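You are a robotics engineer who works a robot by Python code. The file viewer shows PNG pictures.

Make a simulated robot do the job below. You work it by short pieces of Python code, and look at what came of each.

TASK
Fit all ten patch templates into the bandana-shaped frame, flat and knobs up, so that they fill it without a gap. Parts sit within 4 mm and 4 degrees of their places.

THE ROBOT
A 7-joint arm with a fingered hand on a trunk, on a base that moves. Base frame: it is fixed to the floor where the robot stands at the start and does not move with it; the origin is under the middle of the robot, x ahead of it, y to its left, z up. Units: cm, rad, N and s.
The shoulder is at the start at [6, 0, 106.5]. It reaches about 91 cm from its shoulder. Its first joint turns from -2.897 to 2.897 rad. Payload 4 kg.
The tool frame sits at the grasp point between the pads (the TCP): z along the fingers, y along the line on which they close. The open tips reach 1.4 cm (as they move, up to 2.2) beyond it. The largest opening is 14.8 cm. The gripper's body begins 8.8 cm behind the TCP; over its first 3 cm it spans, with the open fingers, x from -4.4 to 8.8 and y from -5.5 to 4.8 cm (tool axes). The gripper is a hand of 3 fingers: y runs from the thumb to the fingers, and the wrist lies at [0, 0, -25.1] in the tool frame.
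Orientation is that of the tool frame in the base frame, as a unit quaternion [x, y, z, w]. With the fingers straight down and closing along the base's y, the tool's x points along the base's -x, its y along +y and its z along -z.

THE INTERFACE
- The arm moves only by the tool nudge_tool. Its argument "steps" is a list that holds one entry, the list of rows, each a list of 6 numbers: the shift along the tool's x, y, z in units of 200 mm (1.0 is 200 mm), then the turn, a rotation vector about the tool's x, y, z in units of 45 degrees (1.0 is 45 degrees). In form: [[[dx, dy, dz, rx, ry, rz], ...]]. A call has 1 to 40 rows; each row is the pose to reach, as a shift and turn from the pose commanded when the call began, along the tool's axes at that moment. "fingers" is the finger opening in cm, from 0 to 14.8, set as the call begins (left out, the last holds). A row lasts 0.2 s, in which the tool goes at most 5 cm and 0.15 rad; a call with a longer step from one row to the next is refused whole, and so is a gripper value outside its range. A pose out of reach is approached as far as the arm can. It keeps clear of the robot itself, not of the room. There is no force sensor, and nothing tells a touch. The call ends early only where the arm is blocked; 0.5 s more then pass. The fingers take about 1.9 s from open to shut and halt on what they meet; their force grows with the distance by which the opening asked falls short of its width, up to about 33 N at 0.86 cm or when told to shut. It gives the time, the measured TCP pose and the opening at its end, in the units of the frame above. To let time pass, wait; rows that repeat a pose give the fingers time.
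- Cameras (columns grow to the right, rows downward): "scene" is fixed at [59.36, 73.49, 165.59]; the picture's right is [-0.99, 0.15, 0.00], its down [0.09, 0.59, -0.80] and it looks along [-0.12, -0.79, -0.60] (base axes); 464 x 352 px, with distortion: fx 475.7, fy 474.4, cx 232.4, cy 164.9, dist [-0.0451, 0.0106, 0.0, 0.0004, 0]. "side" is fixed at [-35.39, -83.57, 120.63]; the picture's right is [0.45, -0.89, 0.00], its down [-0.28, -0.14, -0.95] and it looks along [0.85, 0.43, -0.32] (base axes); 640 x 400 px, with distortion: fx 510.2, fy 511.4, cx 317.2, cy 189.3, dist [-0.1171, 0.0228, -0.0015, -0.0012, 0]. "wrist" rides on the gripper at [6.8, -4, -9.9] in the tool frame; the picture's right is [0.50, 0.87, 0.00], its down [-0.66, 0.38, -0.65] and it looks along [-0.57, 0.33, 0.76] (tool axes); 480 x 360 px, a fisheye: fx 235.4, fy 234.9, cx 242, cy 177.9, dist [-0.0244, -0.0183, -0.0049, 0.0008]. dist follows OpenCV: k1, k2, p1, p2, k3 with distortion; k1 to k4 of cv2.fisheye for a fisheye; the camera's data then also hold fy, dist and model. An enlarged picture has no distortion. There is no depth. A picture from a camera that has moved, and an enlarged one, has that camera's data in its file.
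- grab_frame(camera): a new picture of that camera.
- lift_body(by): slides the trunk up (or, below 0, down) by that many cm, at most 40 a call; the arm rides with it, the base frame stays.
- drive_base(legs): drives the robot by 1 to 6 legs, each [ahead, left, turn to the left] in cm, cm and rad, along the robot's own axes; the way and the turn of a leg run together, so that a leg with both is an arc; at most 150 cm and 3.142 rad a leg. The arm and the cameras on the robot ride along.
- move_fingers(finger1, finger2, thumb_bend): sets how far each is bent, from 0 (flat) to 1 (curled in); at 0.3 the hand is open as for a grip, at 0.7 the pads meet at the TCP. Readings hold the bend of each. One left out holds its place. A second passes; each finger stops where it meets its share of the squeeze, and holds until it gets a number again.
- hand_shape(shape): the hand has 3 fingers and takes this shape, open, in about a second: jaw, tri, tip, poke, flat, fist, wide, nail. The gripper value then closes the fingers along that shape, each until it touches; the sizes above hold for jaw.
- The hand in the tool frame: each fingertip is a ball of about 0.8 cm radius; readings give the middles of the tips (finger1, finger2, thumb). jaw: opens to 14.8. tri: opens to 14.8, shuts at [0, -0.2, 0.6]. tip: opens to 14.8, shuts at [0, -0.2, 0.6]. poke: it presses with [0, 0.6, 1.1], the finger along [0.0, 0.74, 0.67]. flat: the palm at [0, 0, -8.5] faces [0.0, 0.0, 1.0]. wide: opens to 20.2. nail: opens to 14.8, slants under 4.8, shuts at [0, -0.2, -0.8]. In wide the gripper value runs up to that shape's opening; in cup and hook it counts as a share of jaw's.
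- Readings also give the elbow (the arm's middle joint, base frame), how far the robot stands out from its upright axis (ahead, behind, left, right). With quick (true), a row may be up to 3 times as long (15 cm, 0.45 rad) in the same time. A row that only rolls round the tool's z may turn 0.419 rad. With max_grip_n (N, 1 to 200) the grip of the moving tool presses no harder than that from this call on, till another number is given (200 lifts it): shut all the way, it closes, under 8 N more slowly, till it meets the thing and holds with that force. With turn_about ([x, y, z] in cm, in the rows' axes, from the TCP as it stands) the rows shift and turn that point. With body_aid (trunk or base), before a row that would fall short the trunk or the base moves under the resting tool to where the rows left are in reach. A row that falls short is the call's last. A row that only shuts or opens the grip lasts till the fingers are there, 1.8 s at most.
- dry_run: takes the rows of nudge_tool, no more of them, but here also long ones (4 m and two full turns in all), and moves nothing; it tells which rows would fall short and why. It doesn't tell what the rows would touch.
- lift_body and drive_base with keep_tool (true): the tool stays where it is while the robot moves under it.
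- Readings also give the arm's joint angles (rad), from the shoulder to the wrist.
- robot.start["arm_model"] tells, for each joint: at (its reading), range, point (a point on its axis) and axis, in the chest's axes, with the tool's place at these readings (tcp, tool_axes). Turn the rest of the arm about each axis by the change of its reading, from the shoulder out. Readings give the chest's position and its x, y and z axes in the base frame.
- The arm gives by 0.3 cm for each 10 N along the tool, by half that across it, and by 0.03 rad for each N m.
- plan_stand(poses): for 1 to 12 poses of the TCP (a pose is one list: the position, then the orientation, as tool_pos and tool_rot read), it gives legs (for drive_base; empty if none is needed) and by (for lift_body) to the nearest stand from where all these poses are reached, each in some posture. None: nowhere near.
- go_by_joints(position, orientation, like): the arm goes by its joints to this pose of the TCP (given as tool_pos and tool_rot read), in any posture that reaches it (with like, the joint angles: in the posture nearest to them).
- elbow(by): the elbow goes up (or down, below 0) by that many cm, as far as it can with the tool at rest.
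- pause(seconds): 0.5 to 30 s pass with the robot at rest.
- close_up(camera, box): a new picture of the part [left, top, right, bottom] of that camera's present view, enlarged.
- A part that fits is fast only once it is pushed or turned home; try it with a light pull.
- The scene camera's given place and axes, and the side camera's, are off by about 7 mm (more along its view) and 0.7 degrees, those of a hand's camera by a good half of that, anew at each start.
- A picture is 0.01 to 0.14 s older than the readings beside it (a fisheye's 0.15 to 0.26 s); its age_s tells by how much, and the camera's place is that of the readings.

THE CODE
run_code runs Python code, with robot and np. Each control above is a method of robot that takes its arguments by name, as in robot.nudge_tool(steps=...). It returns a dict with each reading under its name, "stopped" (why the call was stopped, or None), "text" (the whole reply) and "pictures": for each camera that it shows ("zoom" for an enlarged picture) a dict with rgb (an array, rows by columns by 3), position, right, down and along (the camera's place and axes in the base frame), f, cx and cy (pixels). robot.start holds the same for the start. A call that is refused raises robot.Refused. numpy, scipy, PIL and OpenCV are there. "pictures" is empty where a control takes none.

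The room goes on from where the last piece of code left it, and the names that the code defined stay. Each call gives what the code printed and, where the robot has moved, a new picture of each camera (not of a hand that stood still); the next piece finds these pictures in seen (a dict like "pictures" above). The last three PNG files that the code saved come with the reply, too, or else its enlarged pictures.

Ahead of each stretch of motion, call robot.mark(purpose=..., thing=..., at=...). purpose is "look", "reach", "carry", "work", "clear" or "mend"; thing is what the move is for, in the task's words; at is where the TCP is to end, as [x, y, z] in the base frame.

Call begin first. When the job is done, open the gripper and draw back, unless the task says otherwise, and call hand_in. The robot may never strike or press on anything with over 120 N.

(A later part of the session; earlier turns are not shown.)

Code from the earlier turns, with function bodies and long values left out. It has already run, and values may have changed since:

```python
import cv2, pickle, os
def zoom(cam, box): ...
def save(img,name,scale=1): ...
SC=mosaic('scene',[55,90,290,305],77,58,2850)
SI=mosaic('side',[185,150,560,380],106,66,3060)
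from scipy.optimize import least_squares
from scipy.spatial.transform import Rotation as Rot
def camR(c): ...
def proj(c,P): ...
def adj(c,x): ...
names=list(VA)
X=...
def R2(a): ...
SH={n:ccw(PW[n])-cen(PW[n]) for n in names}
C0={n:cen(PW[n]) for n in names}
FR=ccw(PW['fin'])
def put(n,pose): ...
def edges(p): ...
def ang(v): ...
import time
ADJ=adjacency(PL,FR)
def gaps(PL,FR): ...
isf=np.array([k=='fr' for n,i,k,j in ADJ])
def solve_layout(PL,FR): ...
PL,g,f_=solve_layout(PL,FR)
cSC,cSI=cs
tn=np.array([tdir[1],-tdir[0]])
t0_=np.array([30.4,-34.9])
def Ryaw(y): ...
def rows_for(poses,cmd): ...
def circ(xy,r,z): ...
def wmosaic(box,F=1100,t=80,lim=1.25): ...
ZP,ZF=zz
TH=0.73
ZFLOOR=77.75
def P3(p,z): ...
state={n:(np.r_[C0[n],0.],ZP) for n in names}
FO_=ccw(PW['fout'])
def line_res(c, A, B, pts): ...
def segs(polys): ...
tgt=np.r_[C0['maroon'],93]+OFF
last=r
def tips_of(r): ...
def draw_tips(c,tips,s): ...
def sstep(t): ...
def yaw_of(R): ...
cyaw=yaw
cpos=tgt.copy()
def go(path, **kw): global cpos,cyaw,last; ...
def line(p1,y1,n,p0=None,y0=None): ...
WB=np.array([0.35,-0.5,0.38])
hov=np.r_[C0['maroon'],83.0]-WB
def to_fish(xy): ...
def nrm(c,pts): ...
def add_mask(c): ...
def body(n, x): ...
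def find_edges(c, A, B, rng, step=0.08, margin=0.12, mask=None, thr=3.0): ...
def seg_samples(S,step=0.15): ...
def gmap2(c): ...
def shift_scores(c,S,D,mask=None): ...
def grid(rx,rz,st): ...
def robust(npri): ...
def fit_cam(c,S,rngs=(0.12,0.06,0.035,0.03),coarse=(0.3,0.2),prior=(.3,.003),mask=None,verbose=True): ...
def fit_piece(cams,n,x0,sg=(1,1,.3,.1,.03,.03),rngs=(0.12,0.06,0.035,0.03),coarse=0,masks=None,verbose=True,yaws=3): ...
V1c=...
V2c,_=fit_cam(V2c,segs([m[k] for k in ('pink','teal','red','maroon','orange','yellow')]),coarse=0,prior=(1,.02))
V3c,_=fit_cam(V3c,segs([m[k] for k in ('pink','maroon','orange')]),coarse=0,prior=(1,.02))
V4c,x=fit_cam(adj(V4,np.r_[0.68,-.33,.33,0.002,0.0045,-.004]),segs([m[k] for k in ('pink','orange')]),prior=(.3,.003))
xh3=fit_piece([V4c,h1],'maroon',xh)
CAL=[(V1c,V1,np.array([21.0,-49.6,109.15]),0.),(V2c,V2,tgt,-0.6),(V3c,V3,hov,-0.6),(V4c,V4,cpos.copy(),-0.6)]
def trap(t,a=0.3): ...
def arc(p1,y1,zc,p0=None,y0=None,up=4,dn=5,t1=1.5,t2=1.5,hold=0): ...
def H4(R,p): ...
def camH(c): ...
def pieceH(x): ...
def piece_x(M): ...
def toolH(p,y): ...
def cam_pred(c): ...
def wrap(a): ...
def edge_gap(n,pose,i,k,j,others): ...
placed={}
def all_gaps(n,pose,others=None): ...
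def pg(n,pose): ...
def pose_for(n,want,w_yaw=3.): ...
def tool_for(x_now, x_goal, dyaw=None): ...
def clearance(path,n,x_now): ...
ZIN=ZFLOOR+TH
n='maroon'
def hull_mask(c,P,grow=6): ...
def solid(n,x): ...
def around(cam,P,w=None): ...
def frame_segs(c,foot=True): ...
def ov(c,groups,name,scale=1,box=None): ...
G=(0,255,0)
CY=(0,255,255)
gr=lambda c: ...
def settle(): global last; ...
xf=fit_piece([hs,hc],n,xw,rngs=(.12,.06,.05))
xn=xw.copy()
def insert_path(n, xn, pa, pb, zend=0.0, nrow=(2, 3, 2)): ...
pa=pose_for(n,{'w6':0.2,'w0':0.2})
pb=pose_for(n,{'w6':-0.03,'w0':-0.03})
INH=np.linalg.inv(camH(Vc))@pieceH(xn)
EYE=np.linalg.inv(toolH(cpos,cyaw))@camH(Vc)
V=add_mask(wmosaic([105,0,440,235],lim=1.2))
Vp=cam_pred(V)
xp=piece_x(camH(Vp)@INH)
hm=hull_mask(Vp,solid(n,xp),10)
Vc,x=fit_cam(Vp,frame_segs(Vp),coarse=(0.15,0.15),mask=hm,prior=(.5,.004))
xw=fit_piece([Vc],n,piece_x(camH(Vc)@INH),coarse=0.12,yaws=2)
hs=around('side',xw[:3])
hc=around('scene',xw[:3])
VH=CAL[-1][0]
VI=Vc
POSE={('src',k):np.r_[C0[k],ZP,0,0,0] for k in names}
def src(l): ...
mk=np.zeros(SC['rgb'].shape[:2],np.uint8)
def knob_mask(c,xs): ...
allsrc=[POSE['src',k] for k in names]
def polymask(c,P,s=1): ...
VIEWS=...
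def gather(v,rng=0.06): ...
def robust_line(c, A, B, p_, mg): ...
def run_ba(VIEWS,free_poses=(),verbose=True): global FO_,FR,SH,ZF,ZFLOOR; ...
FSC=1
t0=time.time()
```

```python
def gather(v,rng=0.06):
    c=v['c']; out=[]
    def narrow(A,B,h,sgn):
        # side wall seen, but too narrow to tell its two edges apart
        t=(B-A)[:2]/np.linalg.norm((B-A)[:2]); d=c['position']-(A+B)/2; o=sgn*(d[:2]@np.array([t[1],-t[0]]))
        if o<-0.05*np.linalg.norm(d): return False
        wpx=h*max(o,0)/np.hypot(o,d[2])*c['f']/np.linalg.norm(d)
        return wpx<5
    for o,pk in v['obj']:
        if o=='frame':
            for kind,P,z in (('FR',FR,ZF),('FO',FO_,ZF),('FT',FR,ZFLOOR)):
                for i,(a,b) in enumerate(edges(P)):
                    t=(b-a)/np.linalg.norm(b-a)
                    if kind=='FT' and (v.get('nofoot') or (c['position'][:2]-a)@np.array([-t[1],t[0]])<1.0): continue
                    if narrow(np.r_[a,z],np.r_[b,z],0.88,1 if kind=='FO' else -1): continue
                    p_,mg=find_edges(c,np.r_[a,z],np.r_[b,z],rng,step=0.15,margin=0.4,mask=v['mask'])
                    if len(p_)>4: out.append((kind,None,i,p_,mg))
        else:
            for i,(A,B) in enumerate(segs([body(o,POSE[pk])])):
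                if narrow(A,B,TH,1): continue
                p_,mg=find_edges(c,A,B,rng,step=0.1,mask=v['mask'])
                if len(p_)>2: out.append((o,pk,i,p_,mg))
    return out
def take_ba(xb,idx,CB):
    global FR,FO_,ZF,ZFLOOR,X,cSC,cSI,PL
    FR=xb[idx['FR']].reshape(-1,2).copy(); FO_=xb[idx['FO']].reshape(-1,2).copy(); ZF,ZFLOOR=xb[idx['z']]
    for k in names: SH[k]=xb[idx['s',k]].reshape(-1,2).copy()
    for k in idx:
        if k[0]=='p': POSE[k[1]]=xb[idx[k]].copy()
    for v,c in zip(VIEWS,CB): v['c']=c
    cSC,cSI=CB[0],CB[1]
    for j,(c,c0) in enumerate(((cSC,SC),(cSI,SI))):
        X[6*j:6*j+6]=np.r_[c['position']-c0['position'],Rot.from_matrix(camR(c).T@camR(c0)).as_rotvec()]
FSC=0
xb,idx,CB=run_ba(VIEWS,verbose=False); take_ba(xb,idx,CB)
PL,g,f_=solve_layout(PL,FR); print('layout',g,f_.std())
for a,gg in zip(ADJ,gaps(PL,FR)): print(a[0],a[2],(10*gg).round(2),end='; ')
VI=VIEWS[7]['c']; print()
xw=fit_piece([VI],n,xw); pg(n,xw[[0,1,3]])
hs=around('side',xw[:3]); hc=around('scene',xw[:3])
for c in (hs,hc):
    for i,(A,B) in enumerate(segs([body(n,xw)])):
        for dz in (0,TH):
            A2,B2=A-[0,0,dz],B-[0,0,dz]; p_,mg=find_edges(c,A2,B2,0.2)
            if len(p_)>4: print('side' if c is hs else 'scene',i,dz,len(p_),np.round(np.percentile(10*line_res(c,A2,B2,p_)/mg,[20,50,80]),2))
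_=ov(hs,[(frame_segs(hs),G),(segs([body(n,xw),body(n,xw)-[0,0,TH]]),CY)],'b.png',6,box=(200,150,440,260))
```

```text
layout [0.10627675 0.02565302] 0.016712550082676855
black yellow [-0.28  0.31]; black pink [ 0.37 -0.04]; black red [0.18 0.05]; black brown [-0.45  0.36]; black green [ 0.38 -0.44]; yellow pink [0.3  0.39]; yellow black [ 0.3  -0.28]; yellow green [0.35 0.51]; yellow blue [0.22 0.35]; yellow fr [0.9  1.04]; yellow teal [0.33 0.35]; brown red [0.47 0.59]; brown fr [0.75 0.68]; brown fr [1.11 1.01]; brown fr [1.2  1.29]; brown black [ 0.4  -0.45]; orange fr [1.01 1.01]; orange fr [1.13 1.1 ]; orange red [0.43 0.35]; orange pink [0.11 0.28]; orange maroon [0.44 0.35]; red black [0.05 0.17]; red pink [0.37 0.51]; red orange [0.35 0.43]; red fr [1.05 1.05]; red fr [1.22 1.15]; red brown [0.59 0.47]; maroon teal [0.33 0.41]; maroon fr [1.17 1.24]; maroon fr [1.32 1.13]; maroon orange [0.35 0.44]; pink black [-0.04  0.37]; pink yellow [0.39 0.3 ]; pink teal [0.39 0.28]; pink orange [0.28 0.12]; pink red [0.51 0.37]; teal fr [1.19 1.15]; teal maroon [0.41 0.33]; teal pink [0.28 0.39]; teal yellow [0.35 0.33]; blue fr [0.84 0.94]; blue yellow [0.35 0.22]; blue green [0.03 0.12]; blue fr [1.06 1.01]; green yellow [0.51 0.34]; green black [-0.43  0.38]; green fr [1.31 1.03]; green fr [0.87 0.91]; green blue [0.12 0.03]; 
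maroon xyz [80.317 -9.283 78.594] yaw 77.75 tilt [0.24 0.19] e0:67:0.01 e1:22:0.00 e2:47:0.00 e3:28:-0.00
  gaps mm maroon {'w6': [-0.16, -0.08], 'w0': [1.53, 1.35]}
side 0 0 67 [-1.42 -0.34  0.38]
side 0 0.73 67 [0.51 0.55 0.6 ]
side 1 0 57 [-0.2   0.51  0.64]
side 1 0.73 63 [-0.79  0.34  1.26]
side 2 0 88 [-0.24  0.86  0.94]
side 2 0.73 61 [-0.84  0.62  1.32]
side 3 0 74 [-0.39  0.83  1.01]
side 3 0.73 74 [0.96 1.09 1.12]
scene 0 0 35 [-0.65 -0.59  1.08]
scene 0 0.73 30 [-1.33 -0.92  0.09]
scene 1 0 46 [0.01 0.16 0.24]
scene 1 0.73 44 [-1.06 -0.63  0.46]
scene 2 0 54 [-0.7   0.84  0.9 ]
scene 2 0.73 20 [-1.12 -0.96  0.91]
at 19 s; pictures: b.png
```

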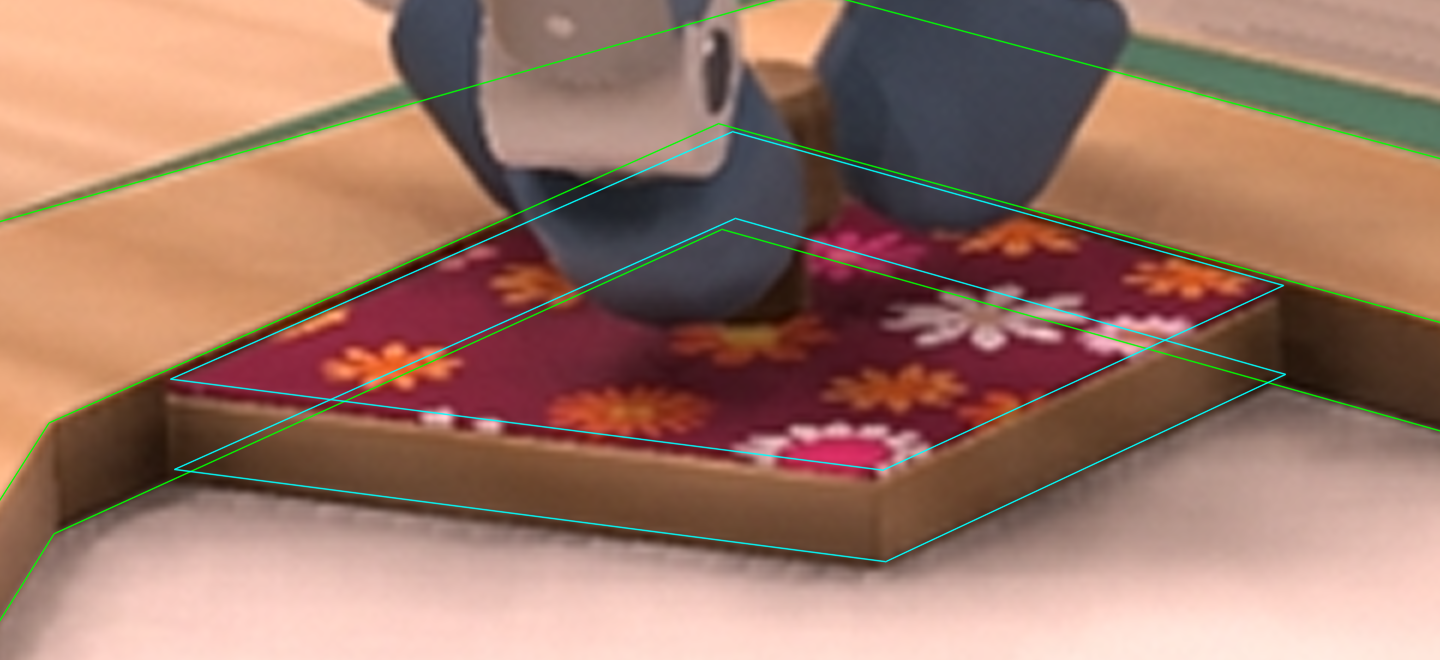

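```python
def report(c,S,mask=None,rng=0.08):
    for A,B in S:
        p_,mg=find_edges(c,A,B,rng,mask=mask)
        if len(p_)>3:
            r_=10*line_res(c,A,B,p_)/mg; k=len(r_)//3
            print('  ',A.round(1),B.round(1),len(p_),np.round([np.median(r_[:k+1]),np.median(r_[k:2*k+1]),np.median(r_[2*k:])],2))
hm=hull_mask(VI,solid(n,xw),4)
report(VI,frame_segs(VI),None)
xq=fit_piece([VI],n,np.r_[xw[:2]+[0,.06],78.50,xw[3],0,0],sg=(1,1,.0005,.1,.0001,.0001),rngs=(.08,.06,.06)); pg(n,xq[[0,1,3]])
report(VI,segs([body(n,xq)]))
zz1=zoom('wrist',[165,75,215,125]); zz2=zoom('wrist',[255,65,305,115]); zz3=zoom('wrist',[175,160,225,210]); zz4=zoom('wrist',[330,90,380,140])
def same(z,c): o=dict(z); o.update({k:c[k] for k in ('position','right','down','along')}); return o
T_=[ov(same(z,VI),[(frame_segs(VI),G),(segs([body(n,xq)]),CY)],None,1.6) for z in (zz1,zz2,zz3,zz4)]
save(np.vstack([np.hstack(T_[:2]),np.hstack(T_[2:])]),'a.png')
```

```text
[84.4 -6.4 78.6] [75.3 -6.1 78.6] 50 [-0.01 -0.01  0.01]
   [75.3 -6.1 78.6] [ 66.  -10.1  78.6] 86 [0.14 0.02 0.02]
   [ 76.8 -35.8  78.6] [84.4 -6.4 78.6] 109 [ 0.01  0.02 -0.01]
   [88.1 -5.  78.6] [62.8  1.5 78.6] 215 [ 0.   -0.02 -0.03]
   [62.8  1.5 78.6] [ 54.1 -32.3  78.6] 32 [ 0.02  0.01 -0.02]
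   [ 79.3 -38.8  78.6] [88.1 -5.  78.6] 126 [-0.04 -0.02  0.01]
   [84.4 -6.4 77.7] [75.3 -6.1 77.7] 10 [-0.47 -0.56 -0.27]
   [75.3 -6.1 77.7] [ 66.  -10.1  77.7] 95 [-0.18 -0.26 -0.28]
   [ 66.  -10.1  77.7] [ 60.2 -15.9  77.7] 5 [-0.28 -0.29 -0.28]
   [ 76.8 -35.8  77.7] [84.4 -6.4 77.7] 101 [0.03 0.03 0.03]
maroon xyz [80.316 -9.251 78.5  ] yaw 77.84 tilt [ 0. -0.] e0:67:0.03 e1:22:0.27 e2:47:0.38 e3:29:0.09
  gaps mm maroon {'w6': [-0.11, 0.06], 'w0': [1.14, 1.08]}
   [ 77.3 -12.3  78.5] [ 82.8 -12.6  78.5] 67 [-0.01  0.05  0.11]
   [ 82.8 -12.6  78.5] [84.4 -6.5 78.5] 22 [0.27 0.28 0.27]
   [84.4 -6.5 78.5] [76.7 -6.3 78.5] 47 [0.35 0.35 0.52]
   [76.7 -6.3 78.5] [ 77.3 -12.3  78.5] 29 [0.08 0.09 0.11]
at 19 s; pictures: a.png
```

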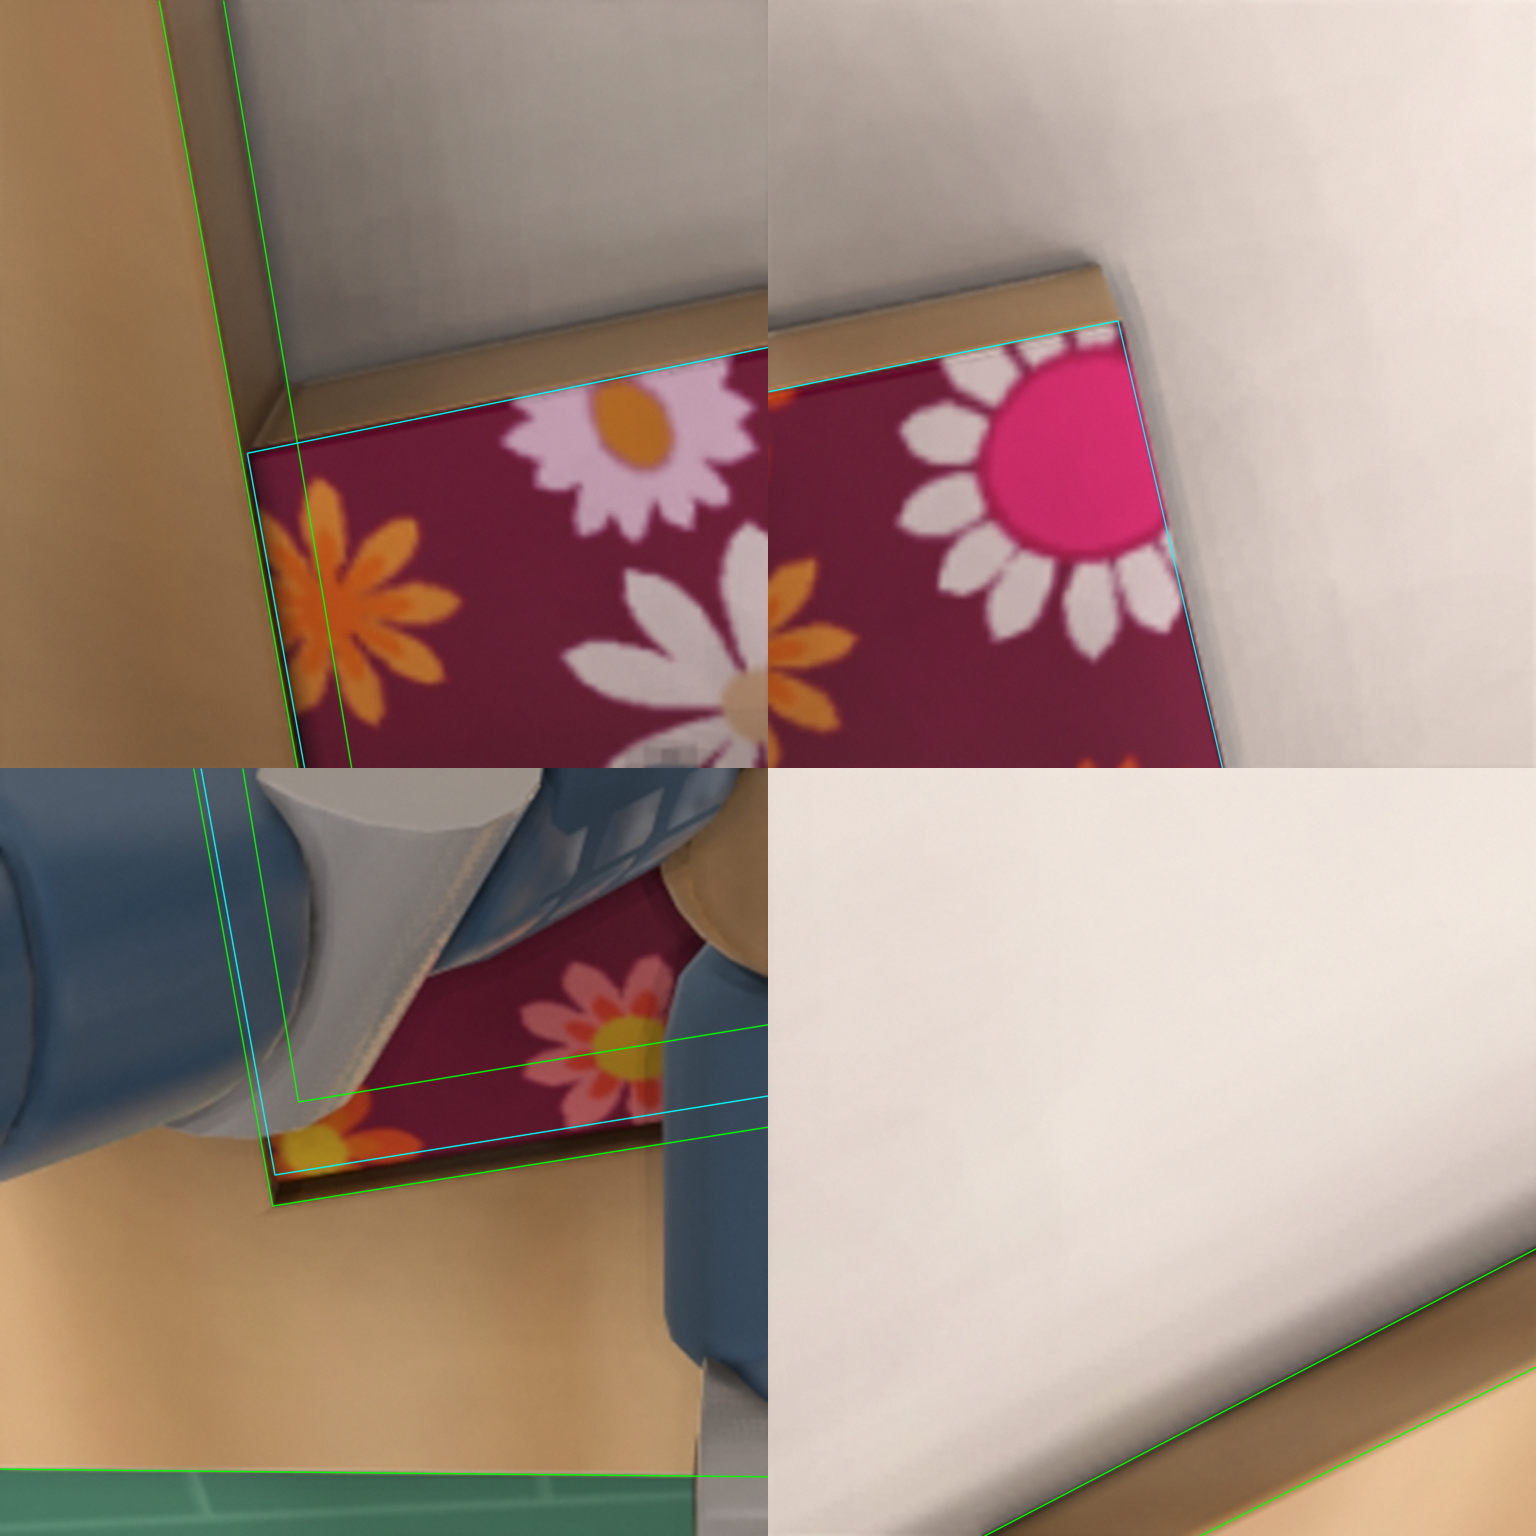

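```python
ZIN=78.49
ORDER=['teal','blue','yellow','orange','pink','red','green','black','brown']
SHO=np.array([19.1,-19.8])
def plan_yaws(order,y_now,p_now):
    ys=np.arange(-5.6,1.8,0.05); best={y_now:(0,[])}; pp=p_now
    rows=lambda d,a:max(d/4.7,abs(a)/0.145)*1.43+2.0*abs(a)
    for k in order:
        bs,bp=ang(C0[k]-SHO),ang(PL[k][:2]-SHO); nb={}
        for yg in ys:
            if abs(-1.5+bs-yg)>2.65: continue
            az=np.radians(-149.5)+yg
            if k in('green',) and np.cos(az-ang(np.array([13,-20])-C0[k]))>0.2: continue
            c0=min((v[0]+rows(np.linalg.norm(C0[k]-pp),yg-y),v[1]) for y,v in best.items())
            for d in (wrap(PL[k][2]),wrap(PL[k][2])-2*np.pi*np.sign(wrap(PL[k][2]))):
                yp=yg+d
                if abs(d)>3.5 or abs(-1.5+bp-yp)>2.65: continue
                if (PL[k][:2]-t0_)@tn>43 and np.cos(az+d-ang(tn))>0.6: continue
                nb[yp]=(c0[0]+rows(np.linalg.norm(C0[k]-PL[k][:2]),d),c0[1]+[(k,round(yg,2),round(d,2),round(yp,2),round(np.degrees(wrap(az+d))))])
        best=nb; pp=PL[k][:2]
    return min(best.values())
YP=plan_yaws(ORDER,cyaw,cpos[:2]); print(YP[0]); [print(a) for a in YP[1]]
from scipy.optimize import linprog
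def best_layout(targets,fixed={}):
    # linearised: all gaps >= 0; the gaps of the target patches as large as can be
    x0=np.concatenate([PL[k] for k in names]); F=lambda x:gaps({k:x[3*i:3*i+3] for i,k in enumerate(names)},FR).ravel()
    g0=F(x0); J=np.array([(F(x0+1e-4*e)-g0)/1e-4 for e in np.eye(30)]).T
    T=np.zeros((len(g0),len(targets)))
    for r_,(a,i,b,j) in enumerate(ADJ):
        for t,k in enumerate(targets):
            if k in (a,b): T[2*r_:2*r_+2,t]=1; break
    s_=linprog(np.r_[np.zeros(30),-np.ones(len(targets))*0.9**np.arange(len(targets))],A_ub=np.c_[-J,T],b_ub=g0+0.02,bounds=[(-.5,.5),(-.5,.5),(-.004,.004)]*10+[(0,1)]*len(targets))
    return {k:x0[3*i:3*i+3]+s_.x[3*i:3*i+3] for i,k in enumerate(names)},s_.x[30:]-0.02
for k in names: print(k,'as last: clearance mm',(best_layout([k])[1]*10).round(2))
```

```text
415.30653283129664
('teal', np.float64(-3.15), np.float64(2.97), np.float64(-0.18), -160)
('blue', np.float64(-1.6), np.float64(2.55), np.float64(0.95), -95)
('yellow', np.float64(0.05), np.float64(0.46), np.float64(0.51), -120)
('orange', np.float64(-1.15), np.float64(-0.82), np.float64(-1.97), 98)
('pink', np.float64(-4.15), np.float64(2.16), np.float64(-1.99), 96)
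('red', np.float64(-2.35), np.float64(2.54), np.float64(0.19), -139)
('green', np.float64(0.1), np.float64(-1.34), np.float64(-1.24), 139)
('black', np.float64(-2.0), np.float64(3.06), np.float64(1.06), -89)
('brown', np.float64(0.2), np.float64(-2.53), np.float64(-2.33), 77)
black as last: clearance mm [0.93]
yellow as last: clearance mm [1.08]
brown as last: clearance mm [0.92]
orange as last: clearance mm [2.1]
red as last: clearance mm [1.51]
maroon as last: clearance mm [2.31]
pink as last: clearance mm [2.04]
teal as last: clearance mm [1.97]
blue as last: clearance mm [1.88]
green as last: clearance mm [1.55]
at 19 s; pictures: none, as the robot has not moved
```

```python
xL=np.concatenate([PL[k] for k in names]); F_=lambda x:gaps({k:x[3*i:3*i+3] for i,k in enumerate(names)},FR).ravel()
g00=F_(xL); JL=np.array([(F_(xL+1e-4*e)-g00)/1e-4 for e in np.eye(30)]).T
gU=np.repeat(np.where(isf,0.106,0.026),2)
def order_lp(order,cap=0.2,fixedpose={}):
    rank={k:i for i,k in enumerate(order)}; rank['fr']=-1; A=[];b=[]; NV=30+30+10+1
    for r_,(a,i,k,j) in enumerate(ADJ):
        late=a if rank[a]>rank[k] else k; li=names.index(late)
        for e in (0,1):
            Jr=JL[2*r_+e]; row=np.zeros(NV); row[:30]=-Jr; A.append(row); b.append(gU[2*r_+e])
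            if late in fixedpose: continue
            row=row.copy(); row[30+3*li:33+3*li]=row[3*li:3*li+3]; row[3*li:3*li+3]=0; row[60+li]=1; A.append(row); b.append(gU[2*r_+e])
    for li in range(10):
        row=np.zeros(NV); row[70]=1; row[60+li]=-1; A.append(row); b.append(0)
    bd=[(-.5,.5),(-.5,.5),(0,0)]*10+[(-1.2,1.2),(-1.2,1.2),(0,0)]*10+[(0,cap)]*10+[(0,cap)]
    s_=linprog(np.r_[np.zeros(60),-np.ones(10),-10],A_ub=np.array(A),b_ub=b,bounds=bd)
    return -s_.fun,s_.x
import random
def valid(o): return o.index('green')<o.index('brown') and o.index('teal')<o.index('brown')
res_={}
def ev(o):
    o=tuple(o)
    if o not in res_: res_[o]=order_lp(['maroon']+list(o),cap=0.25,fixedpose={'maroon':1})
    return res_[o][0]
random.seed(1); t0=time.time()
while time.time()-t0<60:
    o=ORDER[:]; random.shuffle(o)
    if not valid(o): continue
    for it in range(250):
        p=o[:]; k=p.pop(random.randrange(9)); p.insert(random.randrange(9),k)
        if valid(p) and ev(p)>=ev(o)-1e-9: o=p
top=sorted(res_,key=lambda o:-res_[o][0])
for o in top[:12]+[tuple(ORDER)]:
    ev(o); x=res_[o][1]; print(round(res_[o][0],3),[(k,float((10*x[60+names.index(k)]).round(1))) for k in o])
```

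```text
3.789 [('teal', 2.5), ('blue', 2.5), ('green', 2.5), ('orange', 2.5), ('red', 2.5), ('brown', 2.5), ('black', 2.4), ('yellow', 1.5), ('pink', 1.6)]
3.789 [('teal', 2.5), ('blue', 2.5), ('orange', 2.5), ('green', 2.5), ('red', 2.5), ('brown', 2.5), ('black', 2.4), ('yellow', 1.5), ('pink', 1.6)]
3.789 [('teal', 2.5), ('orange', 2.5), ('blue', 2.5), ('green', 2.5), ('red', 2.5), ('brown', 2.5), ('black', 2.4), ('yellow', 1.5), ('pink', 1.6)]
3.789 [('teal', 2.5), ('blue', 2.5), ('orange', 2.5), ('red', 2.5), ('green', 2.5), ('brown', 2.5), ('black', 2.4), ('yellow', 1.5), ('pink', 1.6)]
3.789 [('teal', 2.5), ('orange', 2.5), ('red', 2.5), ('blue', 2.5), ('green', 2.5), ('brown', 2.5), ('black', 2.4), ('yellow', 1.5), ('pink', 1.6)]
3.789 [('orange', 2.5), ('teal', 2.5), ('blue', 2.5), ('green', 2.5), ('red', 2.5), ('brown', 2.5), ('black', 2.4), ('yellow', 1.5), ('pink', 1.6)]
3.789 [('orange', 2.5), ('blue', 2.5), ('teal', 2.5), ('green', 2.5), ('red', 2.5), ('brown', 2.5), ('black', 2.4), ('yellow', 1.5), ('pink', 1.6)]
3.789 [('orange', 2.5), ('blue', 2.5), ('red', 2.5), ('teal', 2.5), ('green', 2.5), ('brown', 2.5), ('black', 2.4), ('yellow', 1.5), ('pink', 1.6)]
3.789 [('orange', 2.5), ('red', 2.5), ('blue', 2.5), ('teal', 2.5), ('green', 2.5), ('brown', 2.5), ('black', 2.4), ('yellow', 1.5), ('pink', 1.6)]
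3.789 [('orange', 2.5), ('teal', 2.5), ('blue', 2.5), ('red', 2.5), ('green', 2.5), ('brown', 2.5), ('black', 2.4), ('yellow', 1.5), ('pink', 1.6)]
3.789 [('orange', 2.5), ('blue', 2.5), ('teal', 2.5), ('red', 2.5), ('green', 2.5), ('brown', 2.5), ('black', 2.4), ('yellow', 1.5), ('pink', 1.6)]
3.789 [('blue', 2.5), ('orange', 2.5), ('teal', 2.5), ('red', 2.5), ('green', 2.5), ('brown', 2.5), ('black', 2.4), ('yellow', 1.5), ('pink', 1.6)]
3.644 [('teal', 2.5), ('blue', 2.5), ('yellow', 2.5), ('orange', 2.5), ('pink', 2.5), ('red', 2.5), ('green', 1.6), ('black', 1.7), ('brown', 1.4)]
at 19 s; pictures: none, as the robot has not moved
```

```python
ORDER=['teal','blue','green','orange','red','brown','black','yellow','pink']
sc,x=order_lp(['maroon']+ORDER,cap=0.25,fixedpose={'maroon':1})
gf=(gU+JL@x[:30]).reshape(-1,2)
for k in ['maroon']+ORDER:
    i=names.index(k); print(k,'final shift',(10*x[3*i:3*i+2]).round(1),'insert offset',(10*(x[30+3*i:32+3*i]-x[3*i:3*i+2])).round(1),'clear',round(10*x[60+i],2),{(b if b!='fr' else 'w%d'%j):float((10*g.mean()).round(1)) for (a,_,b,j),g in zip(ADJ,gf) if a==k})
YP=plan_yaws(ORDER,cyaw,cpos[:2]); print(YP[0]); [print(a) for a in YP[1]]
```

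```text
maroon final shift [1.4 1. ] insert offset [-13.4 -13. ] clear 2.5 {'teal': 0.0, 'w6': 0.0, 'w0': -0.0, 'orange': 2.4}
teal final shift [1.4 1.3] insert offset [-13.4 -13.3] clear 2.5 {'w6': 0.0, 'maroon': 0.0, 'pink': 3.5, 'yellow': 3.4}
blue final shift [ 0.7 -1.5] insert offset [-12.7  13.5] clear 2.5 {'w6': 0.0, 'yellow': 0.0, 'green': 2.6, 'w5': 0.0}
green final shift [-1.2 -0.2] insert offset [-6.3 12.2] clear 2.5 {'yellow': 0.9, 'black': -0.0, 'w4': -0.0, 'w5': 0.3, 'blue': 2.6}
orange final shift [-0.8  0.7] insert offset [-11.2 -12.7] clear 2.5 {'w0': 0.4, 'w1': 0.1, 'red': 0.0, 'pink': 1.9, 'maroon': 2.4}
red final shift [-0.6  0.9] insert offset [ -9.5 -12.9] clear 2.5 {'black': 1.2, 'pink': 0.0, 'orange': 0.0, 'w1': -0.0, 'w2': 0.0, 'brown': 1.1}
brown final shift [-1.2  0.3] insert offset [ 9.2 -8.3] clear 2.5 {'red': 1.1, 'w2': 0.0, 'w3': 0.0, 'w4': 0.3, 'black': 0.0}
black final shift [-1.9 -0.5] insert offset [13.9  2.9] clear 2.43 {'yellow': 3.0, 'pink': -0.0, 'red': 1.2, 'brown': 0.0, 'green': 0.0}
yellow final shift [ 0.6 -1.8] insert offset [-0.9  2.5] clear 1.49 {'pink': 1.7, 'black': 3.0, 'green': 0.9, 'blue': 0.0, 'w6': 0.0, 'teal': 3.4}
pink final shift [-1.6 -1. ] insert offset [1.9 0.5] clear 1.58 {'black': 0.0, 'yellow': 1.7, 'teal': 3.5, 'orange': 1.8, 'red': -0.0}
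410.5278819358705
('teal', np.float64(-3.15), np.float64(2.97), np.float64(-0.18), -160)
('blue', np.float64(-1.6), np.float64(2.55), np.float64(0.95), -95)
('green', np.float64(0.1), np.float64(-1.34), np.float64(-1.24), 139)
('orange', np.float64(-2.75), np.float64(-0.82), np.float64(-3.57), 6)
('red', np.float64(-4.0), np.float64(2.54), np.float64(-1.46), 127)
('brown', np.float64(-1.5), np.float64(-2.53), np.float64(-4.03), -20)
('black', np.float64(-4.15), np.float64(3.06), np.float64(-1.09), 148)
('yellow', np.float64(-1.2), np.float64(0.46), np.float64(-0.74), 168)
('pink', np.float64(-0.95), np.float64(2.16), np.float64(1.21), -80)
at 19 s; pictures: none, as the robot has not moved
```

```python
V4c=VIEWS[5]['c']; xh=fit_piece([V4c],'maroon',xh3,sg=(1,1,.01,.1,.001,.001))
GRIPS=[np.linalg.inv(camH(V4c))@np.r_[xh[:3],1]]
CALD=[(VIEWS[3]['c'],tgt,-0.6,0.3),(VIEWS[4]['c'],hov,-0.6,.3),(V4c,CAL[3][2],-0.6,.04),(VIEWS[6]['c'],CAL[4][2],CAL[4][3],.04),(VI,cpos.copy(),cyaw,.06)]
CALD=[(camH(c),np.array(p),y,sz) for c,p,y,sz in CALD]
EYE0=np.linalg.inv(H4(Ryaw(-0.6),CAL[3][2]+[0.24,-0.335,0.38]))@camH(V4c)
PC=np.array([55.,-40.,80.])
def toolW(p,y,k):
    d=np.array(p)-PC; q=d.copy(); q[:2]=(1+k[4])*R2(k[3])@d[:2]; q[2]+=k[5]*d[0]+k[6]*d[1]
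    return H4(Ryaw(y+k[3]),PC+q+k[:3])
def eyeH(k): return H4(Rot.from_rotvec(k[10:13]).as_matrix()@EYE0[:3,:3],EYE0[:3,3]+k[7:10])
K0=np.r_[0.24,-0.335,0.38,np.zeros(10)]; KS=np.r_[.3,.3,.3,.005,.005,.003,.003,.15,.15,.01,.005,.005,.005]
def calib():
    global K,WB,EYE
    def f(k):
        r=[(k-K0)/KS]
        for M,p,y,sz in CALD:
            P=toolW(p,y,k)@eyeH(k); r.append((M[:3,3]-P[:3,3])/[.06,.06,sz]); r.append(Rot.from_matrix(M[:3,:3]@P[:3,:3].T).as_rotvec()/[.002,.002,.004])
        return np.concatenate(r)
    s_=least_squares(f,K0,x_scale=KS); K=s_.x; EYE=eyeH(K)
    print('calib',K.round(4),'last res',(s_.fun[-6:-3]*[.06,.06,CALD[-1][3]]).round(3))
def toolH(p,y): return toolW(p,y,K)
def cmd_for(pt_tool,target,y):
    p=np.array(target,float)
    for _ in range(4): p=p+np.array(target)-(toolH(p,y)@pt_tool)[:3]
    return p
def tool_for(x_now,x_goal,dyaw=None):
    dy=wrap(x_goal[3]-x_now[3]) if dyaw is None else dyaw
    return cmd_for(np.linalg.inv(toolH(cpos,cyaw))@np.r_[x_now[:3],1],x_goal[:3],cyaw+dy),cyaw+dy
calib(); WB=K[:3]
YAW={a[0]:a[1:4] for a in YP[1]}
LABEL={'maroon':'maroon floral','teal':'teal dotted','blue':'blue striped','green':'green dotted','orange':'orange striped','red':'red dotted','brown':'brown striped','black':'black dotted','yellow':'yellow floral','pink':'pink dotted'}
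LABEL={k:v+' patch template' for k,v in LABEL.items()}
def grasp_pose(k):
    g=EYE@np.mean(GRIPS,0); return cmd_for(g,np.r_[state[k][0][:2],ZP],YAW[k][0]),YAW[k][0]
def seat(n,x):
    placed[n]=np.array([x[0],x[1],x[3]]); state[n]=(placed[n],ZIN)
seat('maroon',[80.316,-9.22,0,xq[3]])
p1,y1=grasp_pose('teal'); print(p1,y1,EYE@GRIPS[0])
path=arc(p1,y1,cpos[2]+5.0,hold=1,t1=2.0,t2=2.5); print(len(path)); print(np.array([[*p,y] for p,y in path]).round(2)[[0,1,2,3,4,-6,-5,-4,-3,-2,-1]])
print(robot.dry_run(steps=[[r_[:3]+[0,0,-(y-cyaw)/(np.pi/4)] for r_,(p,y) in zip(rows_for([(p,Ryaw(y)) for p,y in path],(cpos,Ryaw(cyaw))),path)]])['text'] if len(path)<=40 else 'long')
```

```text
maroon xyz [ 41.835 -71.324  78.151] yaw 0.03 tilt [-0.13  0.15] e0:67:0.20 e1:21:-0.08 e2:44:0.06 e3:32:-0.04
calib [ 2.071e-01 -4.124e-01  3.447e-01  8.000e-04 -2.000e-03 -5.000e-04
 -8.000e-04  1.740e-02  4.920e-02  0.000e+00 -3.000e-04 -3.000e-04
  2.000e-04] last res [-0.057 -0.079  0.001]
[ 34.50771399 -55.75548169  79.7483826 ] -3.15 [ 0.03515072 -0.13755632  1.98073561  1.        ]
41
[[ 80.04  -8.61  80.04   0.81]
 [ 80.04  -8.61  80.82   0.81]
 [ 80.04  -8.61  82.54   0.81]
 [ 80.02  -8.62  84.26   0.81]
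 [ 79.93  -8.72  85.04   0.81]
 [ 34.71 -55.55  85.04  -3.13]
 [ 34.55 -55.71  84.49  -3.15]
 [ 34.51 -55.75  83.18  -3.15]
 [ 34.51 -55.76  81.61  -3.15]
 [ 34.51 -55.76  80.3   -3.15]
 [ 34.51 -55.76  79.75  -3.15]]
long
at 19 s; pictures: none, as the robot has not moved
```

```python
import itertools
def plan_yaws(order,y_now,p_now,st=0.1):
    ys=np.arange(-5.6,1.8,st); best={y_now:(0,[])}; pp=p_now
    rows=lambda d,a:max(d/4.7,abs(a)/0.145)*1.3+1.0*a*a
    for k in order:
        bs,bp=ang(C0[k]-SHO),ang(PL[k][:2]-SHO); nb={}; d1=np.linalg.norm(C0[k]-pp); d2=np.linalg.norm(C0[k]-PL[k][:2])
        for yg in ys:
            if abs(-1.5+bs-yg)>2.7: continue
            az=np.radians(-149.5)+yg
            if k in('green',) and np.cos(az-ang(np.array([13,-20])-C0[k]))>0.2: continue
            c0=min((v[0]+rows(d1,yg-y),v[1]) for y,v in best.items())
            for d in (wrap(PL[k][2]),wrap(PL[k][2])-2*np.pi*np.sign(wrap(PL[k][2]))):
                yp=yg+d
                if abs(d)>3.5 or abs(-1.45+bp-yp)>2.7: continue
                if (PL[k][:2]-t0_)@tn>43 and np.cos(az+d-ang(tn))>0.6: continue
                nb[yp]=(c0[0]+rows(d2,d),c0[1]+[(k,round(float(yg),2),round(float(d),2),round(float(yp),2),round(np.degrees(wrap(az+d))))])
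        best=nb; pp=PL[k][:2]
    return min(best.values())
out=[]
for p in itertools.permutations(['teal','blue','green','orange','red','brown']):
    o=list(p)+['black','yellow','pink']
    if valid(o) and ev(o)>3.74: out.append((round(plan_yaws(o,cyaw,cpos[:2],0.2)[0],1),round(ev(o),3),o))
out.sort(); print(len(out)); [print(a) for a in out[:12]]; print([a for a in out if a[2]==ORDER])
```

```text
30
(np.float64(356.2), 3.789, ['orange', 'blue', 'red', 'green', 'teal', 'brown', 'black', 'yellow', 'pink'])
(np.float64(358.6), 3.789, ['orange', 'red', 'blue', 'green', 'teal', 'brown', 'black', 'yellow', 'pink'])
(np.float64(359.6), 3.789, ['orange', 'blue', 'teal', 'green', 'red', 'brown', 'black', 'yellow', 'pink'])
(np.float64(360.4), 3.789, ['orange', 'teal', 'blue', 'green', 'red', 'brown', 'black', 'yellow', 'pink'])
(np.float64(360.6), 3.789, ['orange', 'blue', 'green', 'teal', 'red', 'brown', 'black', 'yellow', 'pink'])
(np.float64(361.4), 3.789, ['orange', 'blue', 'green', 'red', 'teal', 'brown', 'black', 'yellow', 'pink'])
(np.float64(362.5), 3.789, ['orange', 'teal', 'blue', 'red', 'green', 'brown', 'black', 'yellow', 'pink'])
(np.float64(362.7), 3.789, ['orange', 'blue', 'teal', 'red', 'green', 'brown', 'black', 'yellow', 'pink'])
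(np.float64(365.3), 3.789, ['orange', 'red', 'teal', 'blue', 'green', 'brown', 'black', 'yellow', 'pink'])
(np.float64(365.6), 3.789, ['orange', 'teal', 'red', 'blue', 'green', 'brown', 'black', 'yellow', 'pink'])
(np.float64(365.8), 3.789, ['orange', 'blue', 'red', 'teal', 'green', 'brown', 'black', 'yellow', 'pink'])
(np.float64(365.9), 3.789, ['blue', 'orange', 'red', 'green', 'teal', 'brown', 'black', 'yellow', 'pink'])
[(np.float64(385.0), 3.789, ['teal', 'blue', 'green', 'orange', 'red', 'brown', 'black', 'yellow', 'pink'])]
at 19 s; pictures: none, as the robot has not moved
```

```python
ORDER=['orange','teal','blue','green','red','brown','black','yellow','pink']
YP=plan_yaws(ORDER,cyaw,cpos[:2],0.05); [print(a) for a in YP[1]]
YAW={a[0]:a[1:4] for a in YP[1]}
def dry(path):
    rows=[r_[:3]+[0,0,float(-(y-cyaw)/(np.pi/4))] for r_,(p,y) in zip(rows_for([(p,Ryaw(y)) for p,y in path],(cpos,Ryaw(cyaw))),path)]
    t=robot.dry_run(steps=[rows])['text'].split('\nfingertips')[0]; print('dry:',t); return t.startswith('every row')
OPEN=3.3
def reach(k,prev):
    p1,y1=grasp_pose(k); path=arc(p1,y1,max(cpos[2],p1[2])+4.6,hold=1,t1=2.0,t2=2.5)
    assert dry(path)
    robot.mark(purpose='clear',thing=LABEL[prev],at=cpos.round(1).tolist())
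    go(path[:1],fingers=OPEN)
    robot.mark(purpose='reach',thing=LABEL[k],at=p1.round(1).tolist())
    return go(path[1:])
n='orange'; r=reach(n,'maroon'); print(r['fingertips'])
hs=around('side',np.r_[C0[n],ZP+1]); save(draw_tips(hs,tips_of(last)+WB,2),'b.png')
hf=around('side',np.r_[placed['maroon'][:2],ZIN]); _=ov(hf,[(frame_segs(hf),G),(segs([P3(put('maroon',placed['maroon']),ZIN)]),CY)],'c.png',4,box=(150,120,500,280))
```

```text
('orange', -0.75, -0.82, -1.57, 121)
('teal', -3.15, 2.97, -0.18, -160)
('blue', -1.5, 2.55, 1.05, -90)
('green', 0.25, -1.34, -1.09, 148)
('red', -1.75, 2.54, 0.79, -104)
('brown', 0.15, -2.53, -2.38, 74)
('black', -3.05, 3.06, 0.01, -149)
('yellow', -0.65, 0.46, -0.19, -160)
('pink', -0.85, 2.16, 1.31, -75)
dry: every row is in reach
t 20.6 rows 1 pos [79.96, -8.7, 79.95] err [-0.08 -0.09 -0.09] rot err deg [-0.06 -0.15 -0.13] w 3.32 q [-0.049, 1.26, 0.309, 0.918, -0.351, 1.007, -2.042] trunk [-56.0, 3.0] 
t 26.2 rows 26 pos [50.76, -72.53, 79.83] err [-0.07  0.02  0.09] rot err deg [ 0.11 -0.04  0.05] w 3.29 q [1.033, 1.229, 0.012, 0.951, -0.012, 0.963, -1.845] trunk [-56.0, 3.0] 
[[2.08, 1.13, 0.6], [-2.07, 1.15, 0.58], [-0.01, -2.31, 0.66]]
at 26 s; pictures: scene, wrist, side, b.png, c.png
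```

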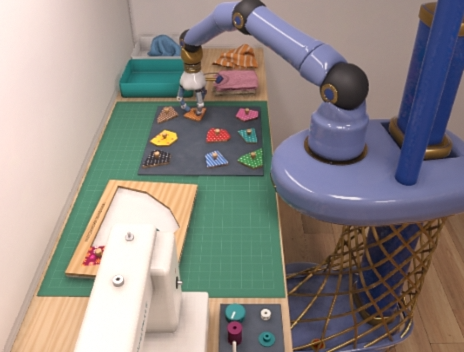

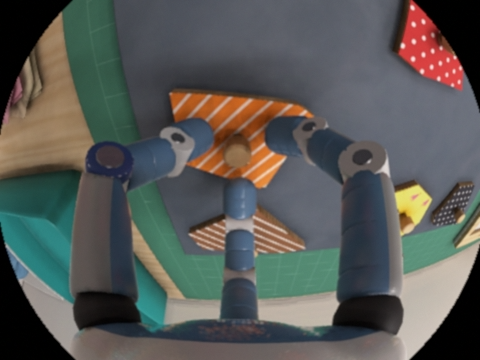

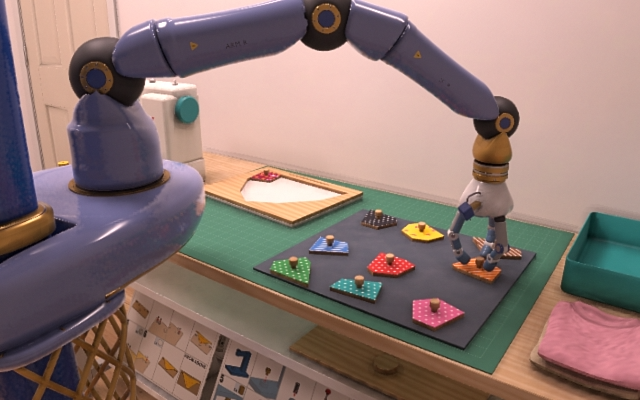

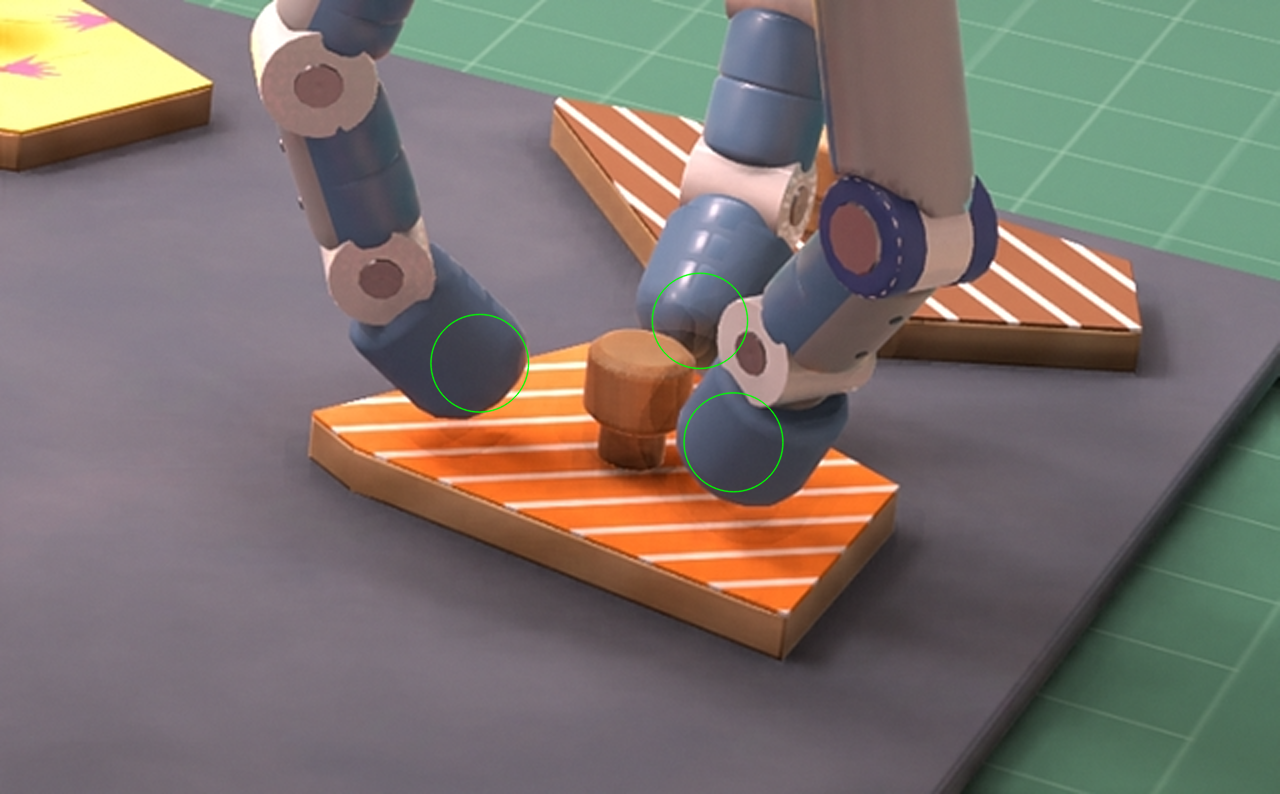

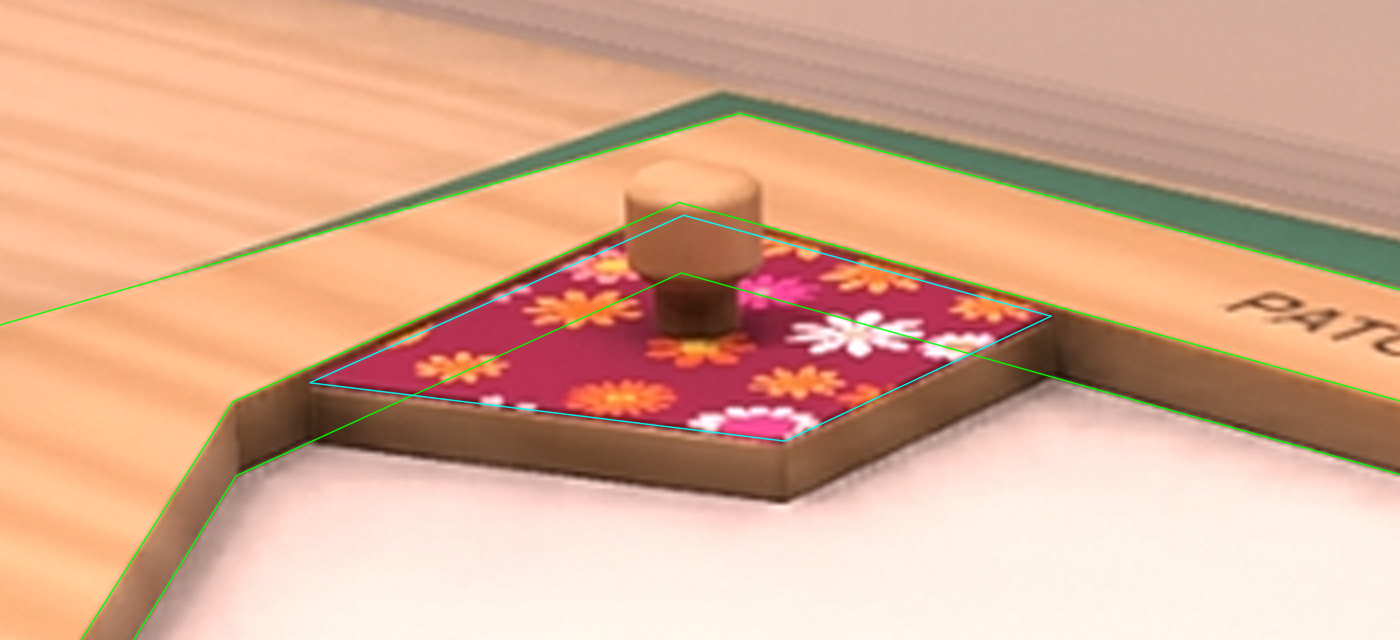

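```python
def others_mask(c,skip=(),grow=3):
    return knob_mask(c,[np.r_[state[k][0][:2],state[k][1]] for k in names if k not in skip])
def st_x(k): return np.r_[state[k][0][:2],state[k][1],state[k][0][2],0,0]
def grip(n,box=(110,0,420,270)):
    global V,Vc,xh,INH
    r=go([(cpos,cyaw)],fingers=0,max_grip_n=12); print(r['fingertips'])
    measure_grip(n,box)
def measure_grip(n,box=(110,0,420,270)):
    global V,Vc,xh,INH
    V=add_mask(wmosaic(box,lim=1.1)); Vp=cam_pred(V)
    oth=[k for k in names if k!=n and k not in placed]
    mk=hull_mask(Vp,solid(n,st_x(n)),25)|others_mask(Vp,[n])
    S=segs([body(k,st_x(k)) for k in oth if k!='black'])
    Vc,x=fit_cam(Vp,S+frame_segs(Vp),coarse=(0.25,0.15),mask=mk,prior=(.15,.002))
    xh=fit_piece([Vc],n,st_x(n),sg=(.3,.3,.03,.05,.004,.004),coarse=0.32,yaws=4)
    INH=np.linalg.inv(camH(Vc))@pieceH(xh); print('moved by',(xh[:2]-state[n][0][:2]).round(2),'grip in tool',(EYE@INH[:,3]).round(2))
    _=ov(Vc,[(segs([body(k,st_x(k)) for k in oth]),G),(segs([body(n,xh)]),CY)],'a.png',0.6)
def keep_grip(n):
    GRIPS.append(INH[:,3].copy()); CALD.append((camH(Vc),cpos.copy(),cyaw,.05)); calib()
    POSE['grip',n]=xh.copy()
    VIEWS.append(dict(c=Vc,obj=src([k for k in names if k!=n and k not in placed]),mask=hull_mask(Vc,solid(n,xh),12)|others_mask(Vc,[n]),fixed_=None))
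    VIEWS[-1]['obj2']=[(n,('grip',n))]
grip(n)
```

```text
t 27.9 rows 1 pos [50.74, -72.54, 79.81] err [-0.09  0.01  0.07] rot err deg [ 0.11 -0.04  0.05] w 1.28 q [1.033, 1.229, 0.012, 0.953, -0.012, 0.962, -1.845] trunk [-56.0, 3.0] 
[[1.22, 0.7, 0.5], [-1.22, 0.57, 0.43], [-0.06, -1.21, 0.51]]
cam corr [-0.023  0.014 -0.058] [0.07 0.01 0.12] n 420 med mm 0.051 inl 0.9
orange xyz [ 51.022 -72.814  78.204] yaw 0.78 tilt [ 0.02 -0.24] e0:12:-0.07 e1:89:0.03 e2:31:0.04 e3:12:0.23 e5:35:0.18
moved by [0.07 0.16] grip in tool [0.05 0.01 1.85 1.  ]
at 28 s; pictures: scene, wrist, side, a.png
```

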